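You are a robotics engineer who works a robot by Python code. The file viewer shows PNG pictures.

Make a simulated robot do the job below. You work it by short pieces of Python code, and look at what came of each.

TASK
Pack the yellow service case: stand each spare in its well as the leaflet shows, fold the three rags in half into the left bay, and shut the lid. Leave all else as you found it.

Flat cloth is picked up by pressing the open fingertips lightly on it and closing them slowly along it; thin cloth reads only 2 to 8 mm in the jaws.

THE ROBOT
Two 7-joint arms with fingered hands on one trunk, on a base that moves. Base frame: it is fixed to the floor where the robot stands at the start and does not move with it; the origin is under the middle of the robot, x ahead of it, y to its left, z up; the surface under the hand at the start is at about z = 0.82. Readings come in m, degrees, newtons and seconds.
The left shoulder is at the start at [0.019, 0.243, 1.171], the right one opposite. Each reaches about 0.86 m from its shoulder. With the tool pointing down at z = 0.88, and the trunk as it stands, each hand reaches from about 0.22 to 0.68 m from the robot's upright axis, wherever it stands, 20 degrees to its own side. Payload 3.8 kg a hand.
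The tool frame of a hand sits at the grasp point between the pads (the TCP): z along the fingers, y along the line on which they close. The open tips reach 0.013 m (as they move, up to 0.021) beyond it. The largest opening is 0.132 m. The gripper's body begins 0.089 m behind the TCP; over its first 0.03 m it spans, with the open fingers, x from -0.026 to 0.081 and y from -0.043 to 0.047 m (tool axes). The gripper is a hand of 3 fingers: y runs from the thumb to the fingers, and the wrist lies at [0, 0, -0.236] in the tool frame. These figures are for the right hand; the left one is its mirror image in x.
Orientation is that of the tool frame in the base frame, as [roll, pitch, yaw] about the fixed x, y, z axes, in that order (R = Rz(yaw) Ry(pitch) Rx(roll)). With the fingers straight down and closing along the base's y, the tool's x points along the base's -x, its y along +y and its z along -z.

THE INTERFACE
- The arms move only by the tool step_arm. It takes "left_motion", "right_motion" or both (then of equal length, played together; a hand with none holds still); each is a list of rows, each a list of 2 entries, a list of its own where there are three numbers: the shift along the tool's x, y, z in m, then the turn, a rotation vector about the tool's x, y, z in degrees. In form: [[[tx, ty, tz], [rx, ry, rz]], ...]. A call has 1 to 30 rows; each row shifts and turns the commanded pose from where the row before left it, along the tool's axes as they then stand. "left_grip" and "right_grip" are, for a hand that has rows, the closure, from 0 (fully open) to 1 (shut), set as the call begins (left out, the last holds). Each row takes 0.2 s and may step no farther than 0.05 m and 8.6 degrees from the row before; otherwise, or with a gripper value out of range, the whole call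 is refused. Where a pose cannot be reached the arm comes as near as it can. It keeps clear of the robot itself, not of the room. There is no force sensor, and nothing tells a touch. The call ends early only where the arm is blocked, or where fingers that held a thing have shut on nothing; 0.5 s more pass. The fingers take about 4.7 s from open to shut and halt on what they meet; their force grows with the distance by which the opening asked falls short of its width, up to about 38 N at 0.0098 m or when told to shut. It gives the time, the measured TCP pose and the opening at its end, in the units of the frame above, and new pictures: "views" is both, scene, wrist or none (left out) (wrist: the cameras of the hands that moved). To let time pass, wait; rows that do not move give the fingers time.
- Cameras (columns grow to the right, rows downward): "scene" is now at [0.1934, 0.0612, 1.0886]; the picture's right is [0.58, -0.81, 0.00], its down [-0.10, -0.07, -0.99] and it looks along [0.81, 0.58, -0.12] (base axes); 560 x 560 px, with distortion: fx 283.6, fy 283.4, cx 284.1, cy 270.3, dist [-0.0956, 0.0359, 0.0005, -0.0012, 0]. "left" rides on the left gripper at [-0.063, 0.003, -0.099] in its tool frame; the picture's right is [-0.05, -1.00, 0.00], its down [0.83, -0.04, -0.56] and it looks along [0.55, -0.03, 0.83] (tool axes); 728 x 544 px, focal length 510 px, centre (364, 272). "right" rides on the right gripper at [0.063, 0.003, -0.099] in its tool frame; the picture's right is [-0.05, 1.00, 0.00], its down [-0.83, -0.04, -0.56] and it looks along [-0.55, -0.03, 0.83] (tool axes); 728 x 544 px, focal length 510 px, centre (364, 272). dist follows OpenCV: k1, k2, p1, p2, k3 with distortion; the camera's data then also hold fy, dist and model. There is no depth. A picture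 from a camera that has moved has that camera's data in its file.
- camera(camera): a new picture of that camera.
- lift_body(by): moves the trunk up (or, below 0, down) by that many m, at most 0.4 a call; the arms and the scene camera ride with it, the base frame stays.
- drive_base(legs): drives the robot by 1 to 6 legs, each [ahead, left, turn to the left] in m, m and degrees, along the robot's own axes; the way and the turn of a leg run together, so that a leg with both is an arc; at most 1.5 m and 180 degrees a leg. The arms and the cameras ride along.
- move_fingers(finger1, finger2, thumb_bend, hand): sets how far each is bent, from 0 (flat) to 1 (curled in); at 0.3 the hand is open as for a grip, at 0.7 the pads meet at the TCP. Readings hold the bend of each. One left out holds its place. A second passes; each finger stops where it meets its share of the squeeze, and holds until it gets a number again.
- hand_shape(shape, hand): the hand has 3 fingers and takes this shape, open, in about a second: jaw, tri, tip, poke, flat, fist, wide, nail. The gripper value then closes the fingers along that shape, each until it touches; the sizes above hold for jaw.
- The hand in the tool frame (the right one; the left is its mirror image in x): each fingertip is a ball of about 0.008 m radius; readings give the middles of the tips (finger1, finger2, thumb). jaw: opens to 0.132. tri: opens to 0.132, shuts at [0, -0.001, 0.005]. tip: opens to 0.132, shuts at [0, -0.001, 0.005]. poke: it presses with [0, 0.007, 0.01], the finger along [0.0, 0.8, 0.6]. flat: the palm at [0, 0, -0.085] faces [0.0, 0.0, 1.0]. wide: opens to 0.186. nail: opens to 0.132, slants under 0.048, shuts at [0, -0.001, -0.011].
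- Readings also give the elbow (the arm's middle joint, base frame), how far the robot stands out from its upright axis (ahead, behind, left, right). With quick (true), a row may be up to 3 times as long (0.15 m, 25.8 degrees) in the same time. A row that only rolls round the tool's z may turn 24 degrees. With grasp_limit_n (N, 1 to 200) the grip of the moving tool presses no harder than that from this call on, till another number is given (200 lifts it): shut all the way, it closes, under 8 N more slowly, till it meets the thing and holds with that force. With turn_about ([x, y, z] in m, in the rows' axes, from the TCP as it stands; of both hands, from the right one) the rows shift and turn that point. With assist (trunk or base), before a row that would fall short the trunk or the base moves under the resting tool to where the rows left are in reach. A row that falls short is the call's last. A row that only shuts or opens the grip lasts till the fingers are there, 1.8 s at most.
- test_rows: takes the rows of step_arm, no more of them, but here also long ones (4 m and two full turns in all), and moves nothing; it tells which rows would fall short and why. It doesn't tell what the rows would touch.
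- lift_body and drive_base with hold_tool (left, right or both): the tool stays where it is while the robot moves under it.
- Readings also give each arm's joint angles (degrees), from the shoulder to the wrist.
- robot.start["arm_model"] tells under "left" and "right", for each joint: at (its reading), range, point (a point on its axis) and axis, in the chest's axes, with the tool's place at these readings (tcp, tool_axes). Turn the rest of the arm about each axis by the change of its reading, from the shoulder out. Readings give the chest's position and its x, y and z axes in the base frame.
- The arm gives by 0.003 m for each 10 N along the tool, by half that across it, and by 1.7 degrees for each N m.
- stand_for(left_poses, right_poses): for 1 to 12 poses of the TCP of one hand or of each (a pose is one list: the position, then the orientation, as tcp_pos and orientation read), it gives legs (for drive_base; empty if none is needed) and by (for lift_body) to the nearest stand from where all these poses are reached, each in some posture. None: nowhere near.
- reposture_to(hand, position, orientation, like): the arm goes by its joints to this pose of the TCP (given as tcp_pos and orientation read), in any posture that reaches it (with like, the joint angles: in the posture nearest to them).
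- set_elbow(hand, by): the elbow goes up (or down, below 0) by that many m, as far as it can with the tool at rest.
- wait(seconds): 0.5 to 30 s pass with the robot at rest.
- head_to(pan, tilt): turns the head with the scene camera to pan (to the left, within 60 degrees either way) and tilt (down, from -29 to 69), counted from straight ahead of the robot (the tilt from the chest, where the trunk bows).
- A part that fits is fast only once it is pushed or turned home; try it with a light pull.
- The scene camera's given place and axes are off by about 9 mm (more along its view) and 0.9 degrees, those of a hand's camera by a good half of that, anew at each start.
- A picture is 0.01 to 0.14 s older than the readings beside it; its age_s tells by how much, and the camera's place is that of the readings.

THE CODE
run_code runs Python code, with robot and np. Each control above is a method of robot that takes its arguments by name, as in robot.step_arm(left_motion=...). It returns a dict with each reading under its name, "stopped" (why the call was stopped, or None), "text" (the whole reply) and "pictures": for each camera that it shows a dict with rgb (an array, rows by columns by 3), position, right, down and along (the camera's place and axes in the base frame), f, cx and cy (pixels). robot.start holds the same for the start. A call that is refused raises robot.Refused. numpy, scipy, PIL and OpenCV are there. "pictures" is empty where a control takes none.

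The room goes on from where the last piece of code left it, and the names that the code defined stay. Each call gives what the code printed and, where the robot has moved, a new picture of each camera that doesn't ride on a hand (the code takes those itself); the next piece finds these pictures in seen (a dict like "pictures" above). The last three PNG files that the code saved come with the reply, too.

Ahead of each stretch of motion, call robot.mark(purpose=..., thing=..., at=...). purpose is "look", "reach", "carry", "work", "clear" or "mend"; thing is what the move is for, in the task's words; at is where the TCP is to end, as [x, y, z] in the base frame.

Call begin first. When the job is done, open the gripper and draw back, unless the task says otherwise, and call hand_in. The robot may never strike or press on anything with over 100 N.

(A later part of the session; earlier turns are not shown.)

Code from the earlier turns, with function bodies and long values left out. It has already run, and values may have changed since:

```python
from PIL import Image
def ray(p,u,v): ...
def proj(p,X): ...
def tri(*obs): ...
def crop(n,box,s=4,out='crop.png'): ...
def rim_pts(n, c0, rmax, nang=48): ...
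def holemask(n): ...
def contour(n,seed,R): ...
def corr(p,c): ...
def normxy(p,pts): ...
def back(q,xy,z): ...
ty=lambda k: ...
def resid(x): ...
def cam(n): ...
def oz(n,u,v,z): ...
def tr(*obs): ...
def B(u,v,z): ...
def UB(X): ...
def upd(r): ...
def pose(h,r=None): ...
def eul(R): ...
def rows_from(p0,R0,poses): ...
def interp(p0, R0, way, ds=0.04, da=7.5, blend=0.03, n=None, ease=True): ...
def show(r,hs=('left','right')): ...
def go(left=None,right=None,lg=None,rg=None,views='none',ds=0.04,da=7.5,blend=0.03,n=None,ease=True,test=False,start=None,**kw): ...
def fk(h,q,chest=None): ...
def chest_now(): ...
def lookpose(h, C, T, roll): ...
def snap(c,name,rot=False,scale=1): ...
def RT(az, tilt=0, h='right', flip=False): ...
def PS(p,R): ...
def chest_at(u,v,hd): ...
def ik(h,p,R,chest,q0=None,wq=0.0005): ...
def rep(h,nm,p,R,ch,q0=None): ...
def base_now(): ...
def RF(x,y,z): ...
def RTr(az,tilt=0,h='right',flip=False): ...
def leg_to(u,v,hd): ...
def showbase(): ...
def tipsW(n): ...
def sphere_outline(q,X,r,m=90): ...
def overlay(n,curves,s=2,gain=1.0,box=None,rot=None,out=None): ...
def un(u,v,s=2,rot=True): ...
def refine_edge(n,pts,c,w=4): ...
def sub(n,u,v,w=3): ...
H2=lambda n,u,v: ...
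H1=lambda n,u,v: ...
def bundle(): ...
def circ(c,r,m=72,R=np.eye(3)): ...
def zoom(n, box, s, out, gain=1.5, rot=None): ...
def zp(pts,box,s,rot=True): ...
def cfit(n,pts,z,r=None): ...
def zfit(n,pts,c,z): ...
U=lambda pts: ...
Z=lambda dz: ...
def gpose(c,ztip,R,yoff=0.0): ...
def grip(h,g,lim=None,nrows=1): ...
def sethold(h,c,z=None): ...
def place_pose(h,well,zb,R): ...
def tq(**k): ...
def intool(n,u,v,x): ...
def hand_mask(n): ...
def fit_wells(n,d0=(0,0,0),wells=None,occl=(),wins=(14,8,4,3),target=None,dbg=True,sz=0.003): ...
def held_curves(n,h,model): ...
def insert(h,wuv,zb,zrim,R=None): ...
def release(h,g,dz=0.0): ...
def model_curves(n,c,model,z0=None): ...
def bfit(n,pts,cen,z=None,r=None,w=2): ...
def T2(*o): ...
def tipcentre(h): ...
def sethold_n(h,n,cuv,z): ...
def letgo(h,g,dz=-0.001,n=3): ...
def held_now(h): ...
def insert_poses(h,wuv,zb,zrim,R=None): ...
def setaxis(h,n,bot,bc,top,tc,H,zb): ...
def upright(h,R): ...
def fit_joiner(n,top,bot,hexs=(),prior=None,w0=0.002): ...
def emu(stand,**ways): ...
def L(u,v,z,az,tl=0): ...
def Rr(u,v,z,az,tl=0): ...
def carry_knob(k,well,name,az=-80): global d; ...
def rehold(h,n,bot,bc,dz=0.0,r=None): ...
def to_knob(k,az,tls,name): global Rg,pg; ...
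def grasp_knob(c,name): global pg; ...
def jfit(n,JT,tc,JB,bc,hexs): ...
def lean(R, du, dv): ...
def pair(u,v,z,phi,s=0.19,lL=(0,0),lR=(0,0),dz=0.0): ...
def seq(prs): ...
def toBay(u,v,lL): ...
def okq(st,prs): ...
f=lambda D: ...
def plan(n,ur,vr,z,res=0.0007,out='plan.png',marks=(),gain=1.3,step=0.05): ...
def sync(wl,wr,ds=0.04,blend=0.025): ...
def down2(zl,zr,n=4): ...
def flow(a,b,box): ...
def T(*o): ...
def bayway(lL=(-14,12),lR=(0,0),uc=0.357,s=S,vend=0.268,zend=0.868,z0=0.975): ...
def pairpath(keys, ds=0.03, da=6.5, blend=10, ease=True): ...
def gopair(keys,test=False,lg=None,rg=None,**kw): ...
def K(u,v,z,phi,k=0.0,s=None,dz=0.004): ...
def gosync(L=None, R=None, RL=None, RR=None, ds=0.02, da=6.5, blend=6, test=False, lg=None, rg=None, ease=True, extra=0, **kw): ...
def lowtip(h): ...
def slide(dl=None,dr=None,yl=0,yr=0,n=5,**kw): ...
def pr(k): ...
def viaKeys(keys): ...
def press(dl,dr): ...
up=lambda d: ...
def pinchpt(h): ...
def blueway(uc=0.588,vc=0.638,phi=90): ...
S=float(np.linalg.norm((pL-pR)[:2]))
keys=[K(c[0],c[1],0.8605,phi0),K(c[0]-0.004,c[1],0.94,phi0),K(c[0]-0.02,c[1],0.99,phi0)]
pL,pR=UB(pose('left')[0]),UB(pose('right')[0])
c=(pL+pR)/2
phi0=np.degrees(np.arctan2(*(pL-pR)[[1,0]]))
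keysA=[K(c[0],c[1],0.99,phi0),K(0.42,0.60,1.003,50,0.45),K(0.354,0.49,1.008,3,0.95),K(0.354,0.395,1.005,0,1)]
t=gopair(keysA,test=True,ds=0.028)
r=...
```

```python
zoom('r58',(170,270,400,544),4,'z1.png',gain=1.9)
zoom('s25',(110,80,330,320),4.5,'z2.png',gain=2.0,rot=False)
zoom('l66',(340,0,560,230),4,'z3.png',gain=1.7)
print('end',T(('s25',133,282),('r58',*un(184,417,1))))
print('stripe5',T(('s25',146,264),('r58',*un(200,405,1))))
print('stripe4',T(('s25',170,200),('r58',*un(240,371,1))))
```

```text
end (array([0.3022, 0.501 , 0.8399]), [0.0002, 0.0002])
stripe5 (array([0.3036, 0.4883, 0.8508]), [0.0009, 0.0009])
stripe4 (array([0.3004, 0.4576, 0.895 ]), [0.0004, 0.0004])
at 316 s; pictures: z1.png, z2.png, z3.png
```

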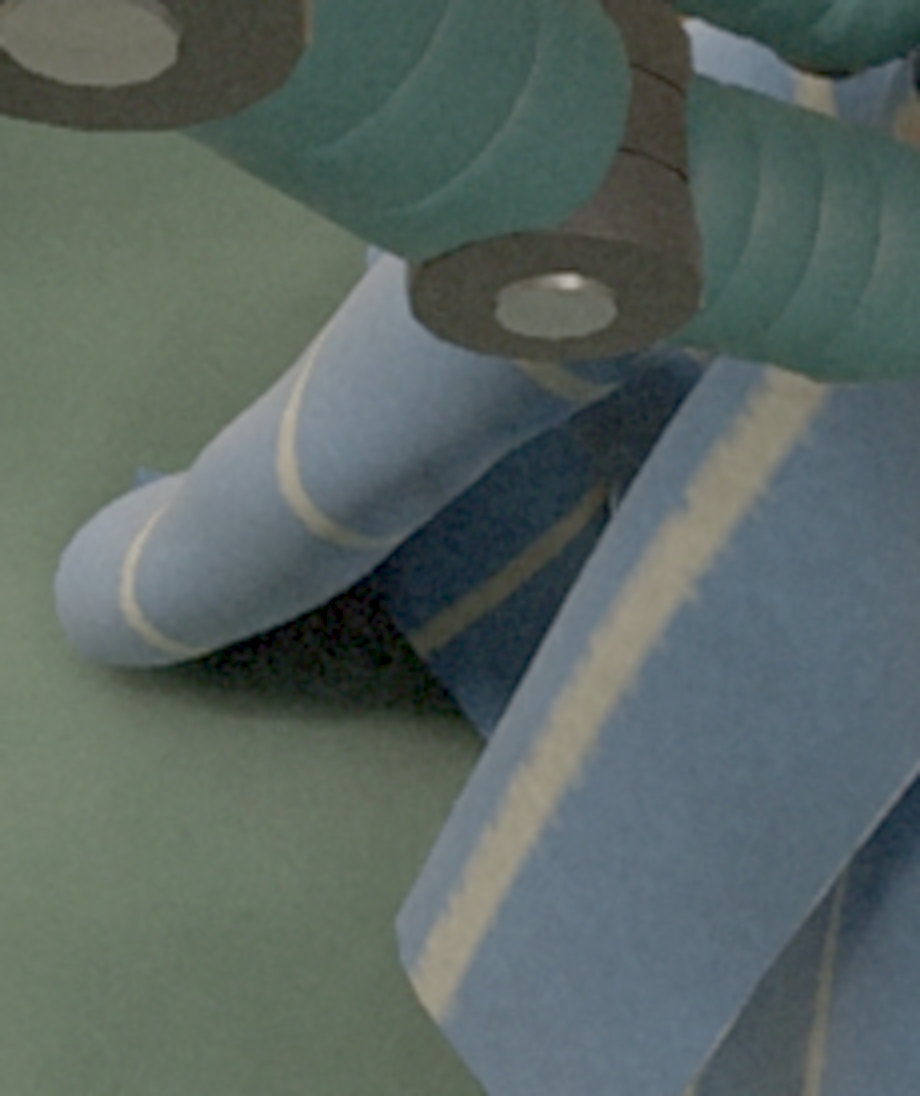

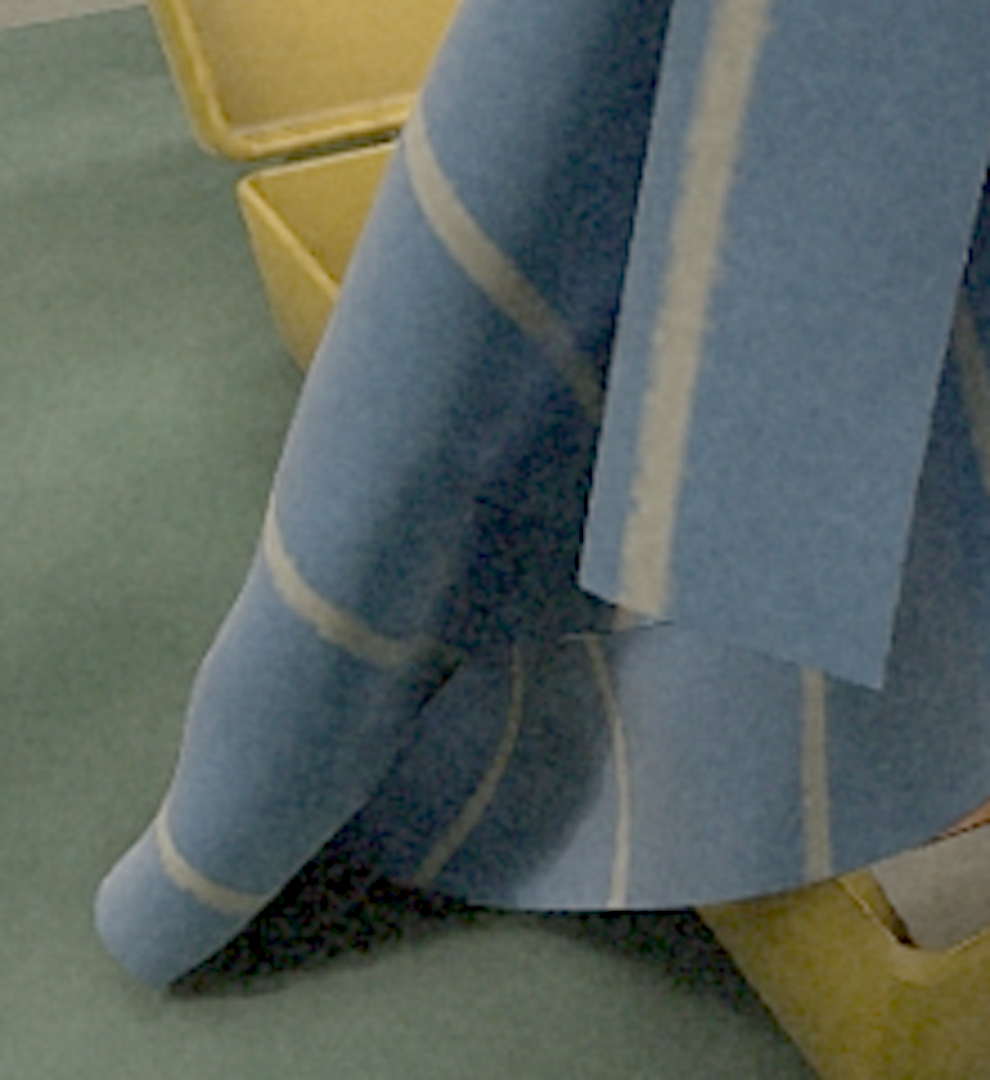

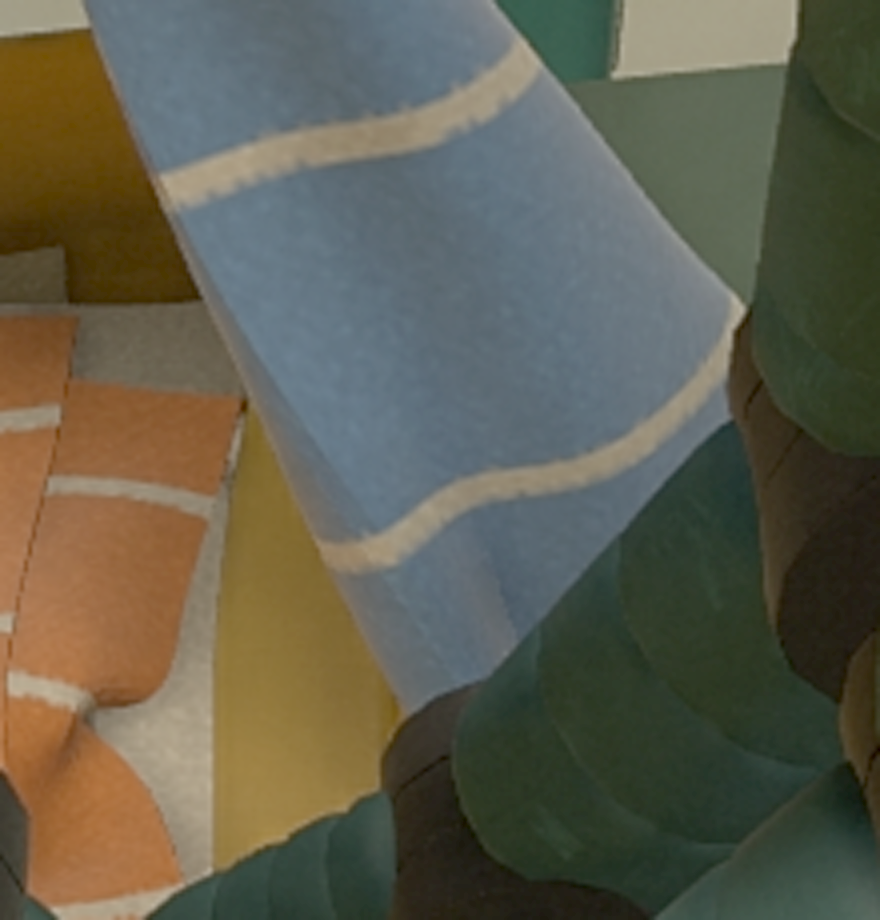

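```python
a=dict(L=[(0.44,0.48,1.0),(0.385,0.575,0.955)],RL=[lean(RT(-160,0,'left'),-8,8),lean(RT(-118,0,'left'),3,8)],ds=0.03)
if gosync(**a,test=True):
    robot.mark(purpose='mend',thing='blue rag',at=B(0.385,0.575,0.955).tolist())
    r=gosync(**a,lg=1-0.07/0.132,extra=2)
    snap('left','l67',rot=True,scale=2)
```

```text
12 rows every row is in reach
t 319.2 stopped None base [-0.1775, 0.4962, 11.7]
  left uvz [0.3856 0.5738 0.9535] z_t [-0.048 -0.146 -0.988] x_t [-0.466 -0.872  0.151] w 0.0705 q [78.1, 44.2, -52.6, 104.1, -93.8, 96.4, 47.1] elb [0.29  0.88  1.121]
at 319 s; pictures: scene, l67.png
```

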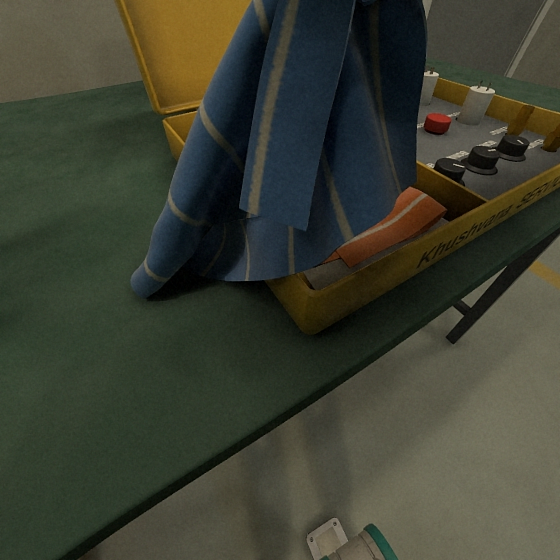

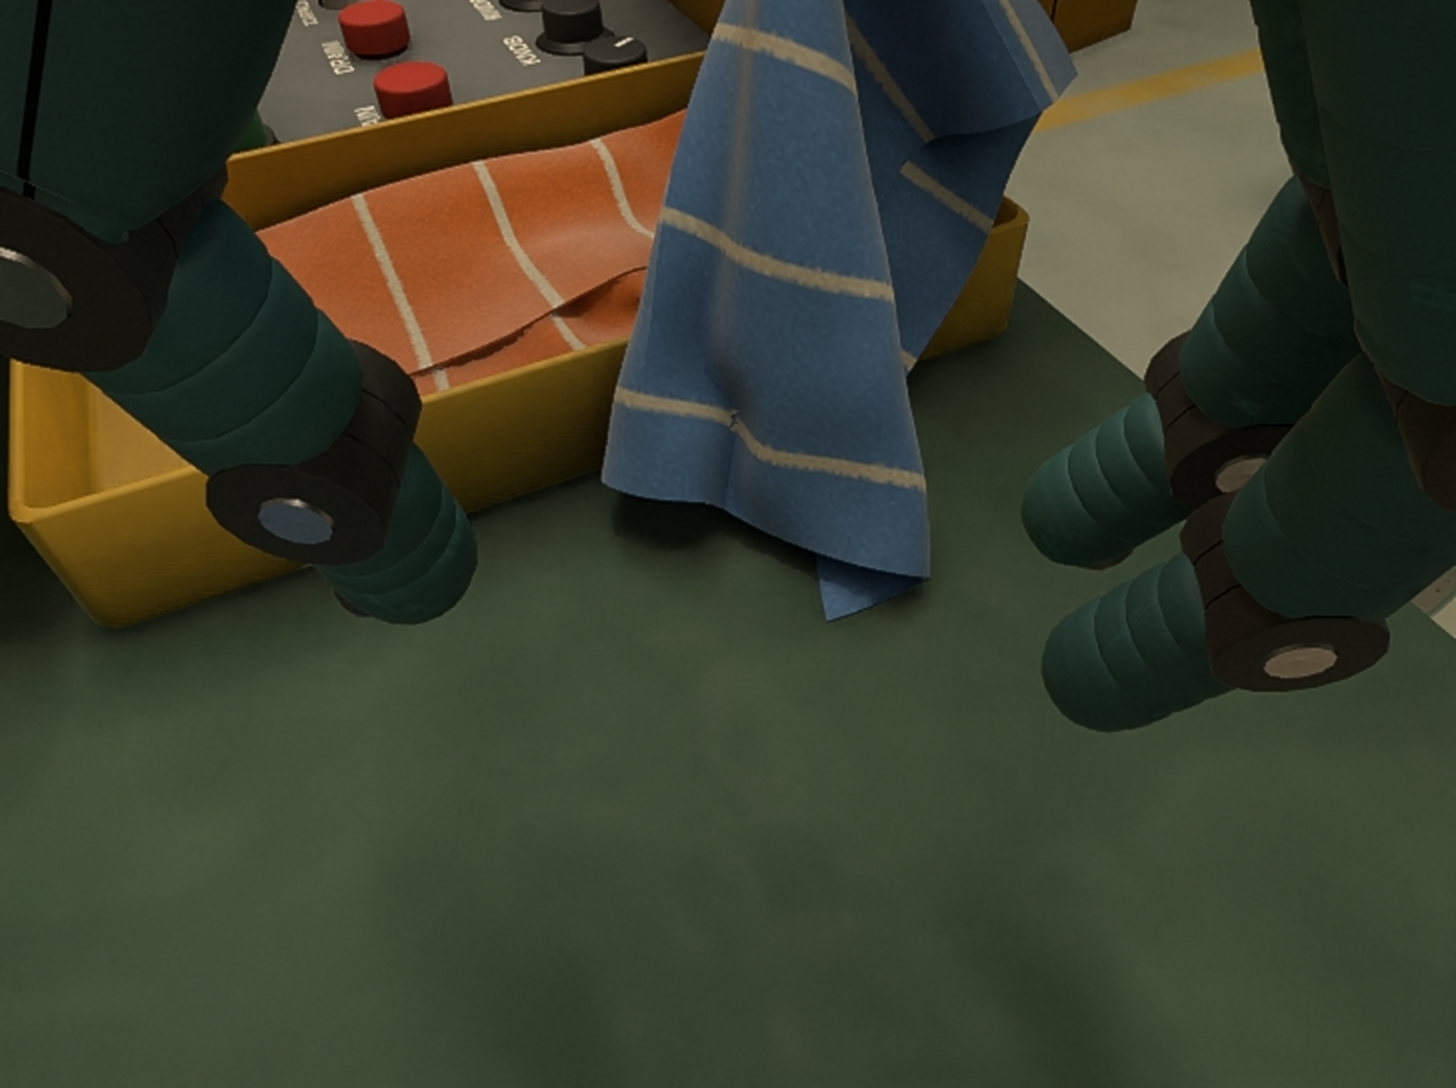

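```python
pp=B(*pinchpt('right')); print(UB(pp))
def onsph(n,px,rad):
    o,d=ray(cam(n),*px); d=d/np.linalg.norm(d); b=d@(o-pp); c=(o-pp)@(o-pp)-rad**2; disc=b*b-c
    return [UB(o+d*(-b+s*np.sqrt(disc))) for s in (-1,1)] if disc>0 else None
for name,px,rad in (('s5 far',(615,395),0.197),('s5 old',(733,420),0.195),('s5 near',(922,480),0.2),('s4 far',(663,213),0.148),('s4 old',(735,250),0.146),('s4 near',(892,292),0.15),('s3 far',(716,32),0.098),('s3 near',(855,85),0.1),('end far',(603,482),0.222),('end near',(928,578),0.226)):
    print(name,onsph('l67',un(*px),rad))
print('corner',UB(oz('l67',*un(828,620),0.822)),UB(oz('r58',*un(170+140/4,270+468/4,1),0.826)))
z3=lambda x,y:un(340+x/4,y/4,1)
for nm,a_,b_ in (('far A',(165,190),(716,32)),('far A',(165,190),(663,213)),('far B',(325,550),(663,213)),('far B',(325,550),(716,32)),('old B',(470,490),(735,250)),('near B',(740,310),(892,292)),('near B',(740,310),(855,85))):
    print(nm,b_,T(('l66',*z3(*a_)),('l67',*un(*b_))))
zoom('l67',(280,150,480,330),6,'z1.png',gain=1.7); zoom('l67',(400,0,560,200),6,'z2.png',gain=2)
```

```text
[0.2593 0.3885 1.0102]
s5 far [array([0.3862, 0.522 , 0.9405]), array([0.3474, 0.394 , 0.8341])]
s5 old [array([0.3693, 0.531 , 0.9353]), array([0.3139, 0.4131, 0.8246])]
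s5 near [array([0.3428, 0.5492, 0.9253]), array([0.2764, 0.4685, 0.8277])]
s4 far [array([0.3576, 0.476 , 0.9424]), array([0.3137, 0.3631, 0.875 ])]
s4 old [array([0.3431, 0.4784, 0.9314]), array([0.2992, 0.3866, 0.8698])]
s4 near [array([0.3159, 0.4972, 0.9238]), array([0.2629, 0.4235, 0.8644])]
s3 far [array([0.3267, 0.4368, 0.958 ]), array([0.2882, 0.3532, 0.9235])]
s3 near [array([0.3013, 0.4544, 0.9478]), array([0.2544, 0.3807, 0.9107])]
end far [array([0.3983, 0.5511, 0.951 ]), array([0.3602, 0.4097, 0.8136])]
end near [array([0.3617, 0.5767, 0.9383]), array([0.287 , 0.4914, 0.8109])]
corner [0.3267 0.4992 0.822 ] [0.3269 0.4957 0.826 ]
far A (716, 32) (array([0.3045, 0.3871, 0.9369]), [0.0009, 0.0009])
far A (663, 213) (array([0.3089, 0.3888, 0.9079]), [0.0226, 0.0226])
far B (663, 213) (array([0.3302, 0.4039, 0.8989]), [0.0008, 0.0008])
far B (716, 32) (array([0.3316, 0.4077, 0.9356]), [0.0207, 0.0207])
old B (735, 250) (array([0.3179, 0.4232, 0.8935]), [0.0015, 0.0015])
near B (892, 292) (array([0.2912, 0.4606, 0.8931]), [0.002, 0.002])
near B (855, 85) (array([0.3136, 0.4545, 0.9394]), [0.0146, 0.0146])
at 319 s; pictures: z1.png, z2.png
```

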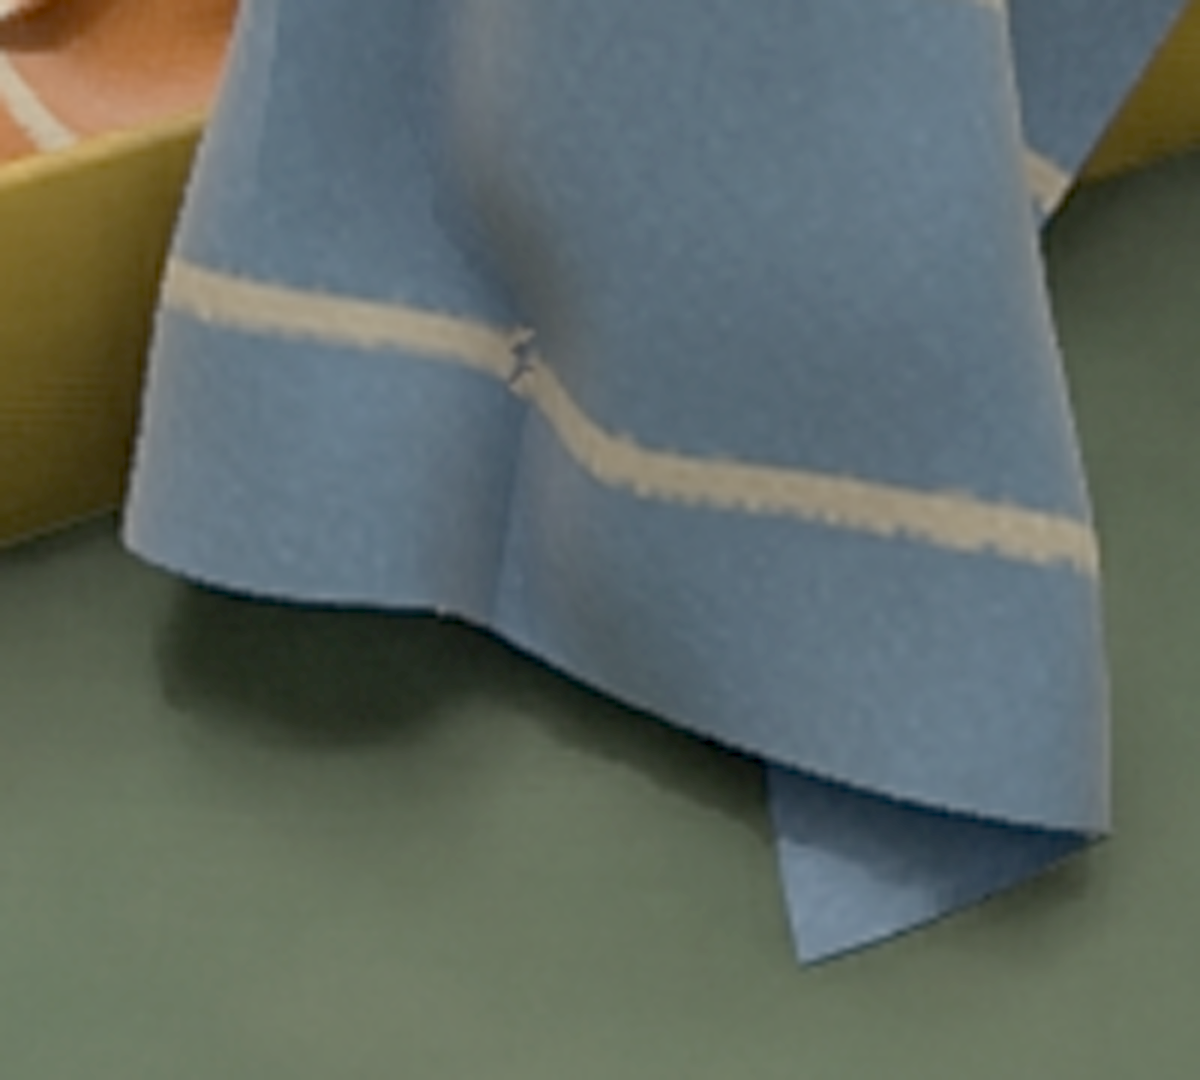

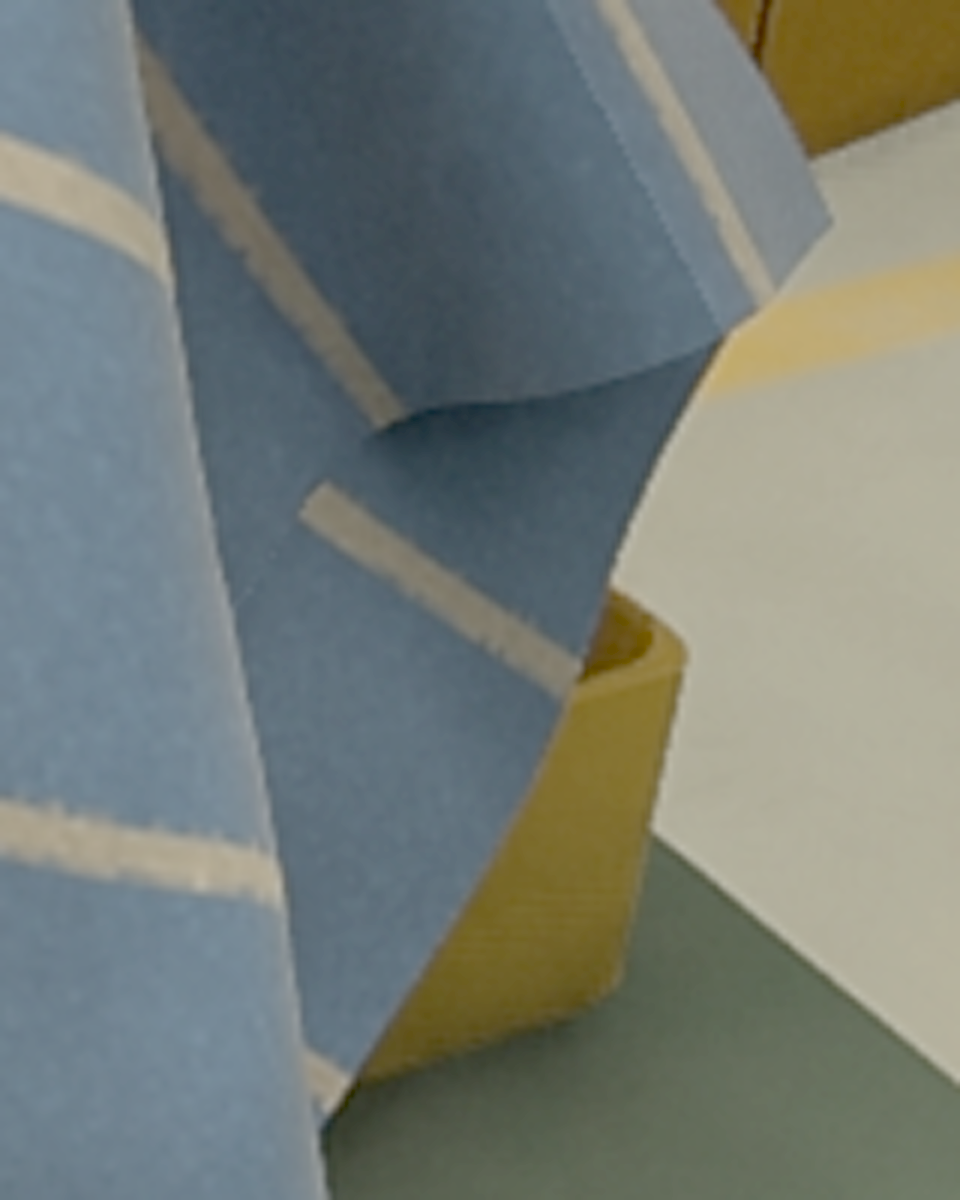

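```python
am=robot.start['arm_model']['left']
try:
    print([j['range'] for j in am['joints']])
except Exception as e: print(am)
for z in (1.08,1.12):
  for l in ((0,0),(-10,-10),(-15,-15)):
    print(z,l,gosync(R=[(0.28,0.45,z-0.03),(0.36,0.60,z)],RR=[lean(RT(20,0,'right'),-6,-3),lean(RT(80,0,'right'),*l)],ds=0.03,test=True))
```

```text
{'at': [20.12, 122.33, -1.2, 97.56, -56.82, 94.38, -78.09], 'range': [[-66.0, 170.0], [-23.0, 147.0], [-147.0, 147.0], [2.0, 144.0], [-164.0, 164.0], [-115.0, 115.0], [-172.0, 172.0]], 'point': [[0.02, 0.1739, 0.0], [0.027, 0.2425, 0.0012], [0.0183, 0.3247, 0.0514], [0.026, 0.5138, 0.1779], [0.1175, 0.5191, 0.2173], [0.3096, 0.4783, 0.2661], [0.3189, 0.4781, 0.2119]], 'axis': [[0.0, -0.9553, -0.2955], [0.939, -0.1016, 0.3286], [0.0898, -0.8497, -0.5195], [0.3123, 0.5193, -0.7955], [-0.9493, 0.2019, -0.2409], [0.2006, 0.9792, 0.0301], [-0.1687, 0.0043, 0.9857]], 'slides': [False, False, False, False, False, False, False], 'tcp': [0.3495, 0.4773, 0.0331], 'tool_axes': [[-0.9857, -0.0037, -0.1687], [-0.003, 1.0, -0.0049], [0.1687, -0.0043, -0.9857]]}
14 rows right hand would fall short: row 12, 13, 14 (row 12: the arm would meet the other arm; short by 0.013 m and 5.0 degrees; the last pose is in reach with the trunk moved by -0.05 m; with assist the robot looks for a place from which the rows are in reach)
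1.08 (0, 0) False
14 rows right hand would fall short: row 13, 14 (row 13: the arm would meet the other arm; short by 0.013 m and 5.0 degrees; the last pose is in reach with the trunk moved by -0.05 m; with assist the robot looks for a place from which the rows are in reach)
1.08 (-10, -10) False
14 rows right hand would fall short: row 13, 14 (row 13: the arm would meet the other arm; short by 0.008 m and 3.0 degrees; the last pose is in reach with the trunk moved by -0.05 m; with assist the robot looks for a place from which the rows are in reach)
1.08 (-15, -15) False
14 rows right hand would fall short: row 12, 13, 14 (row 12: the arm would meet the other arm; short by 0.008 m and 3.0 degrees; the last pose is in reach with the trunk moved by -0.05 m; with assist the robot looks for a place from which the rows are in reach)
1.12 (0, 0) False
14 rows right hand would fall short: row 13, 14 (row 13: the arm would meet the other arm; short by 0.018 m and 6.0 degrees; the last pose is in reach with the trunk moved by -0.05 m; with assist the robot looks for a place from which the rows are in reach)
1.12 (-10, -10) False
14 rows right hand would fall short: row 13, 14 (row 13: the arm would meet the other arm; short by 0.017 m and 6.0 degrees; the last pose is in reach with the trunk moved by -0.05 m; with assist the robot looks for a place from which the rows are in reach)
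1.12 (-15, -15) False
at 319 s; pictures: scene
```

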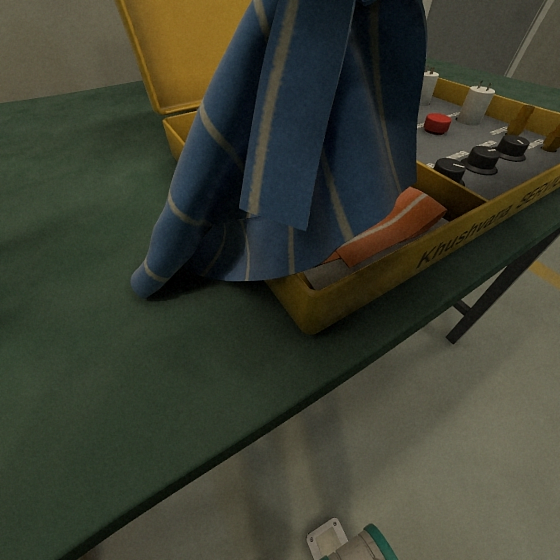

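```python
a=dict(R=[(0.275,0.43,1.07),(0.32,0.52,1.10),(0.36,0.58,1.10)],RR=[lean(RT(15,0,'right'),-5,0),lean(RT(55,0,'right'),-4,-2),lean(RT(88,0,'right'),0,0)],
       L=[(0.385,0.65,0.96),(0.375,0.74,0.965),(0.365,0.79,0.965)],RL=[lean(RT(-110,0,'left'),2,15),lean(RT(-98,0,'left'),0,27),lean(RT(-92,0,'left'),0,35)],ds=0.025,da=6)
if gosync(**a,test=True):
    robot.mark(purpose='mend',thing='blue rag',at=B(0.36,0.58,1.10).tolist())
    r=gosync(**a); print(r['right_fingertips'])
    r=upd(robot.head_to(pan=14,tilt=40))
    snap('left','l68',rot=True,scale=2); snap('right','r59',rot=True); snap('scene','s26',scale=2)
```

```text
17 rows every row is in reach
t 323.0 stopped None base [-0.1775, 0.4962, 11.7]
  left uvz [0.3659 0.7904 0.966 ] z_t [-0.003 -0.567 -0.824] x_t [-0.032 -0.824  0.566] w 0.0705 q [37.3, 83.3, -23.6, 107.5, -64.4, 74.7, 28.1] elb [0.102 1.063 1.147]
  right uvz [0.3602 0.5804 1.0998] z_t [-0.002 -0.003 -1.   ] x_t [-0.031 -1.     0.003] w 0.0 q [112.8, 25.0, -65.1, 82.6, 102.7, -101.0, -96.5] elb [0.29  0.297 1.274]
[[0.0124, 0.0007, 0.0036], [-0.0118, -0.0057, 0.0031], [0.0, -0.0114, 0.0026]]
at 326 s; pictures: scene, l68.png, r59.png, s26.png
```

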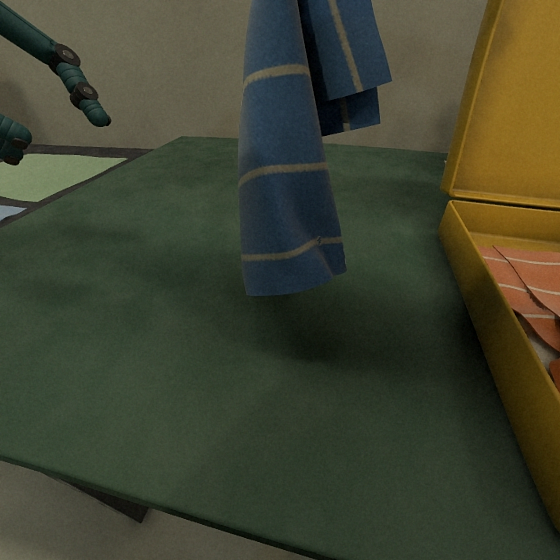

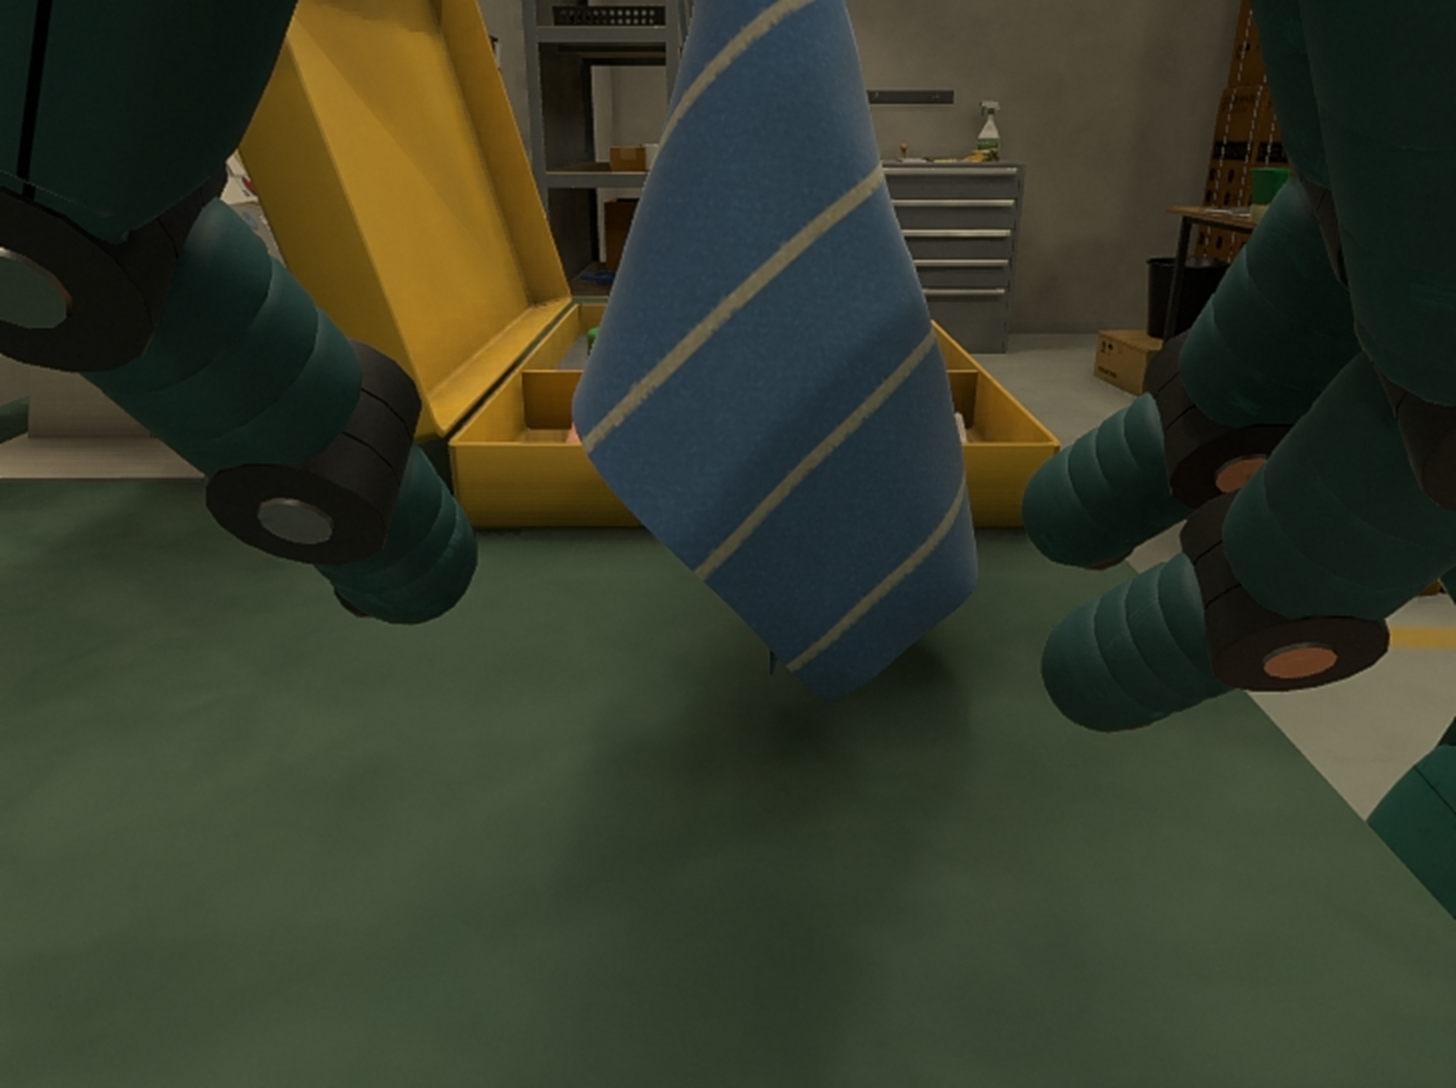

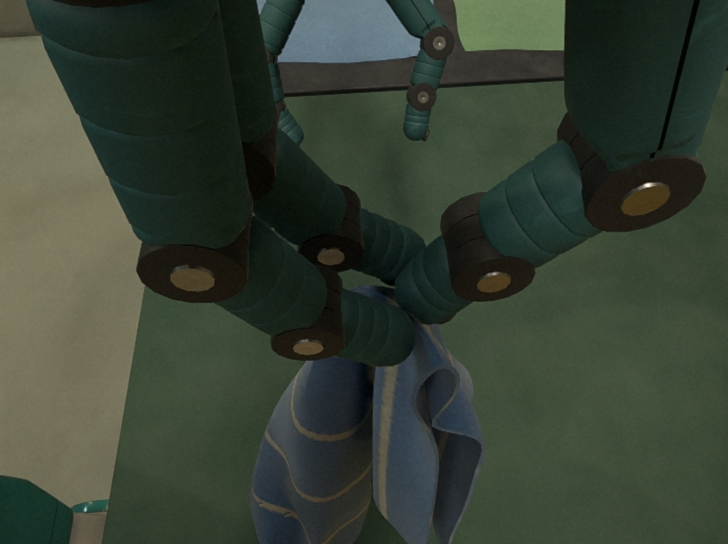

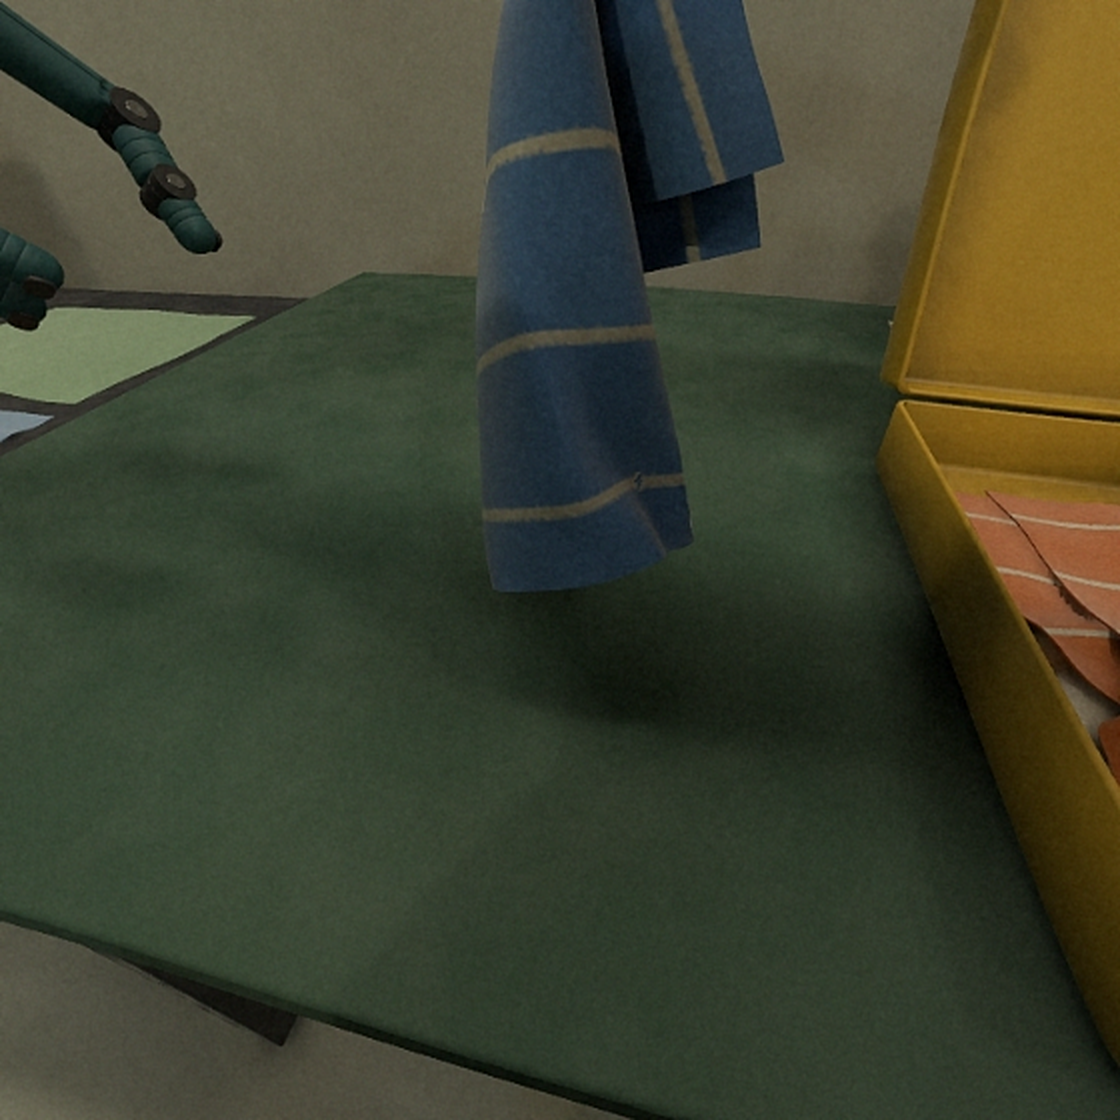

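```python
print('pinch',pinchpt('right'))
print('far shoulder bottom',T(('s26',246.5,294),('l68',*un(975,595))))
print('far shoulder s5',T(('s26',242.5,257.5),('l68',*un(962,497))))
print('far shoulder s4',T(('s26',239.5,183),('l68',*un(932,342))))
print('mark',T(('s26',319,240.5),('r59',*un(265,505,1))))
print('near flap corner',UB(oz('s26',391.5,81,0.99)))
zoom('r59',(230,330,500,544),4.5,'z1.png',gain=2.0)
zoom('s26',(225,40,400,310),4,'z2.png',gain=2.0,rot=False)
```

```text
pinch [0.367  0.5799 1.0969]
far shoulder bottom (array([0.2911, 0.6017, 0.8759]), [0.0019, 0.0019])
far shoulder s5 (array([0.2956, 0.6014, 0.9074]), [0.0012, 0.0012])
far shoulder s4 (array([0.3082, 0.6028, 0.9542]), [0.0034, 0.0034])
mark (array([0.302 , 0.5583, 0.9221]), [0.0036, 0.0036])
near flap corner [0.5441 0.5061 0.99  ]
at 326 s; pictures: z1.png, z2.png
```

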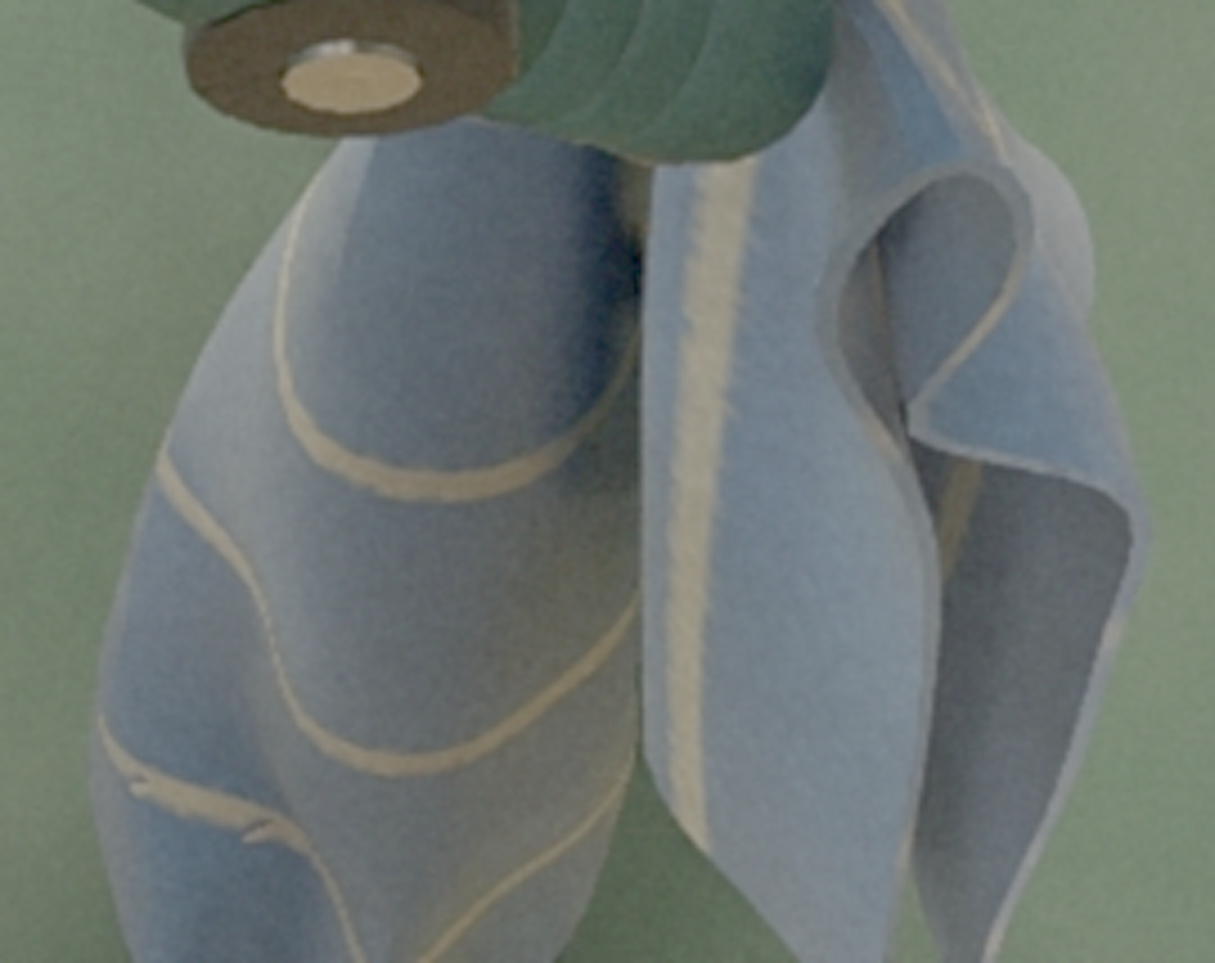

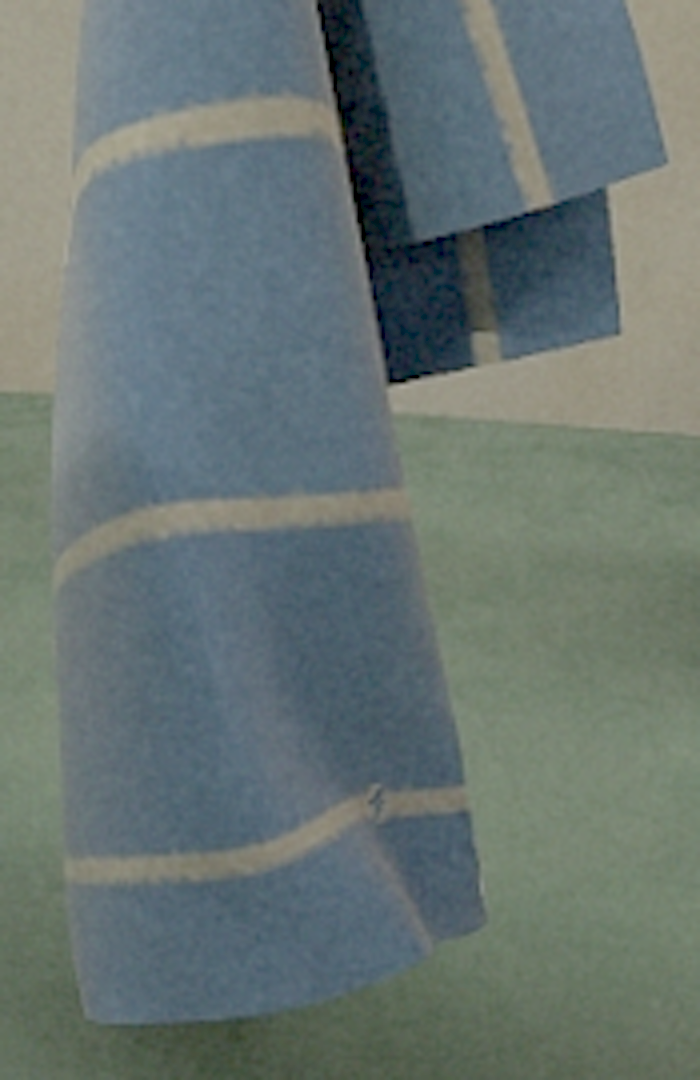

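```python
RLh=lean(RT(-90,0,'left'),0,70)
R0=lean(RT(0,0,'right'),-4,0)
S=0.178
endL,endR=pr(K(0.36,0.52,1.01,0,1))
L=[(B(0.335,0.77,0.965),lean(RT(-91,0,'left'),0,52)),(B(0.32,0.73,0.965),RLh),(B(0.32,0.61,0.96),RLh),
   (B(0.35,0.665,0.95),lean(RT(-105,0,'left'),3,50)),(B(0.41,0.66,0.95),lean(RT(-135,0,'left'),0,25)),(endL[0]-Z(0.04),endL[1])]
R=[(B(0.345,0.57,1.12),lean(RT(44,0,'right'),-2,0)),(B(0.33,0.56,1.13),R0),(B(0.33,0.56,1.13),R0),(B(0.31,0.54,1.07),R0),(B(0.29,0.53,1.03),R0),endR]
t=robot.test_rows(left_motion=rows_from(*pose('left'),L),right_motion=rows_from(*pose('right'),R)); print(t['text'])
```

```text
every row is in reach
left fingertips at the last pose, as now bent (base frame): [[0.31, 0.658, 0.967], [0.287, 0.652, 0.962], [0.318, 0.572, 0.978]]
right fingertips at the last pose, as now bent (base frame): [[0.124, 0.567, 1.014], [0.149, 0.567, 1.017], [0.139, 0.559, 1.016]]
at 326 s; pictures: scene
```

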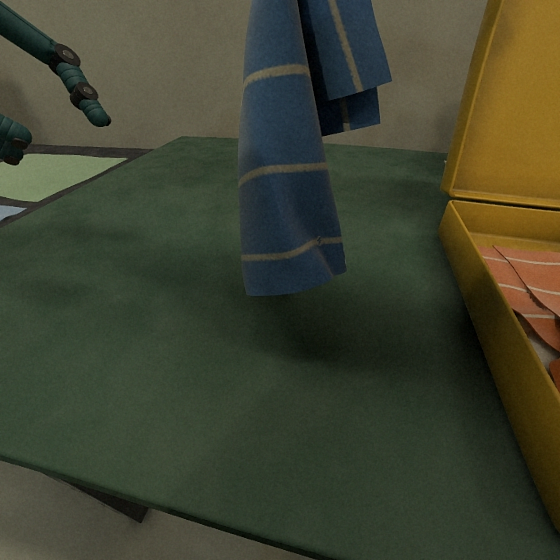

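```python
a=dict(L=[(0.34,0.77,0.962),(0.32,0.725,0.955)],RL=[lean(RT(-91,0,'left'),0,52),RLh],R=[(0.345,0.57,1.115),(0.33,0.56,1.125)],RR=[lean(RT(44,0,'right'),-2,0),lean(RT(0,0,'right'),-2,0)],ds=0.02,da=6.5)
if gosync(**a,test=True):
    robot.mark(purpose='mend',thing='blue rag',at=B(0.32,0.725,0.955).tolist())
    r=gosync(**a,lg=1-0.115/0.132); print(r['right_fingertips'])
    snap('left','l69',rot=True,scale=2); snap('right','r60',rot=True); snap('scene','s27',scale=2)
```

```text
15 rows every row is in reach
t 329.8 stopped None base [-0.1775, 0.4962, 11.7]
  left uvz [0.3201 0.7253 0.9552] z_t [-0.006 -0.941 -0.339] x_t [-0.004 -0.339  0.941] w 0.1141 q [13.6, 70.5, -11.5, 108.1, -42.6, 64.1, 7.7] elb [0.044 1.059 1.056]
  right uvz [0.3297 0.5592 1.1252] z_t [ 0.033  0.002 -0.999] x_t [-0.999  0.    -0.033] w 0.0 q [119.3, 32.6, -69.4, 93.0, 110.1, -96.3, -3.7] elb [0.276 0.267 1.317]
[[0.0124, 0.0007, 0.0036], [-0.0118, -0.0057, 0.0031], [-0.0001, -0.0129, 0.0034]]
at 332 s; pictures: scene, l69.png, r60.png, s27.png
```

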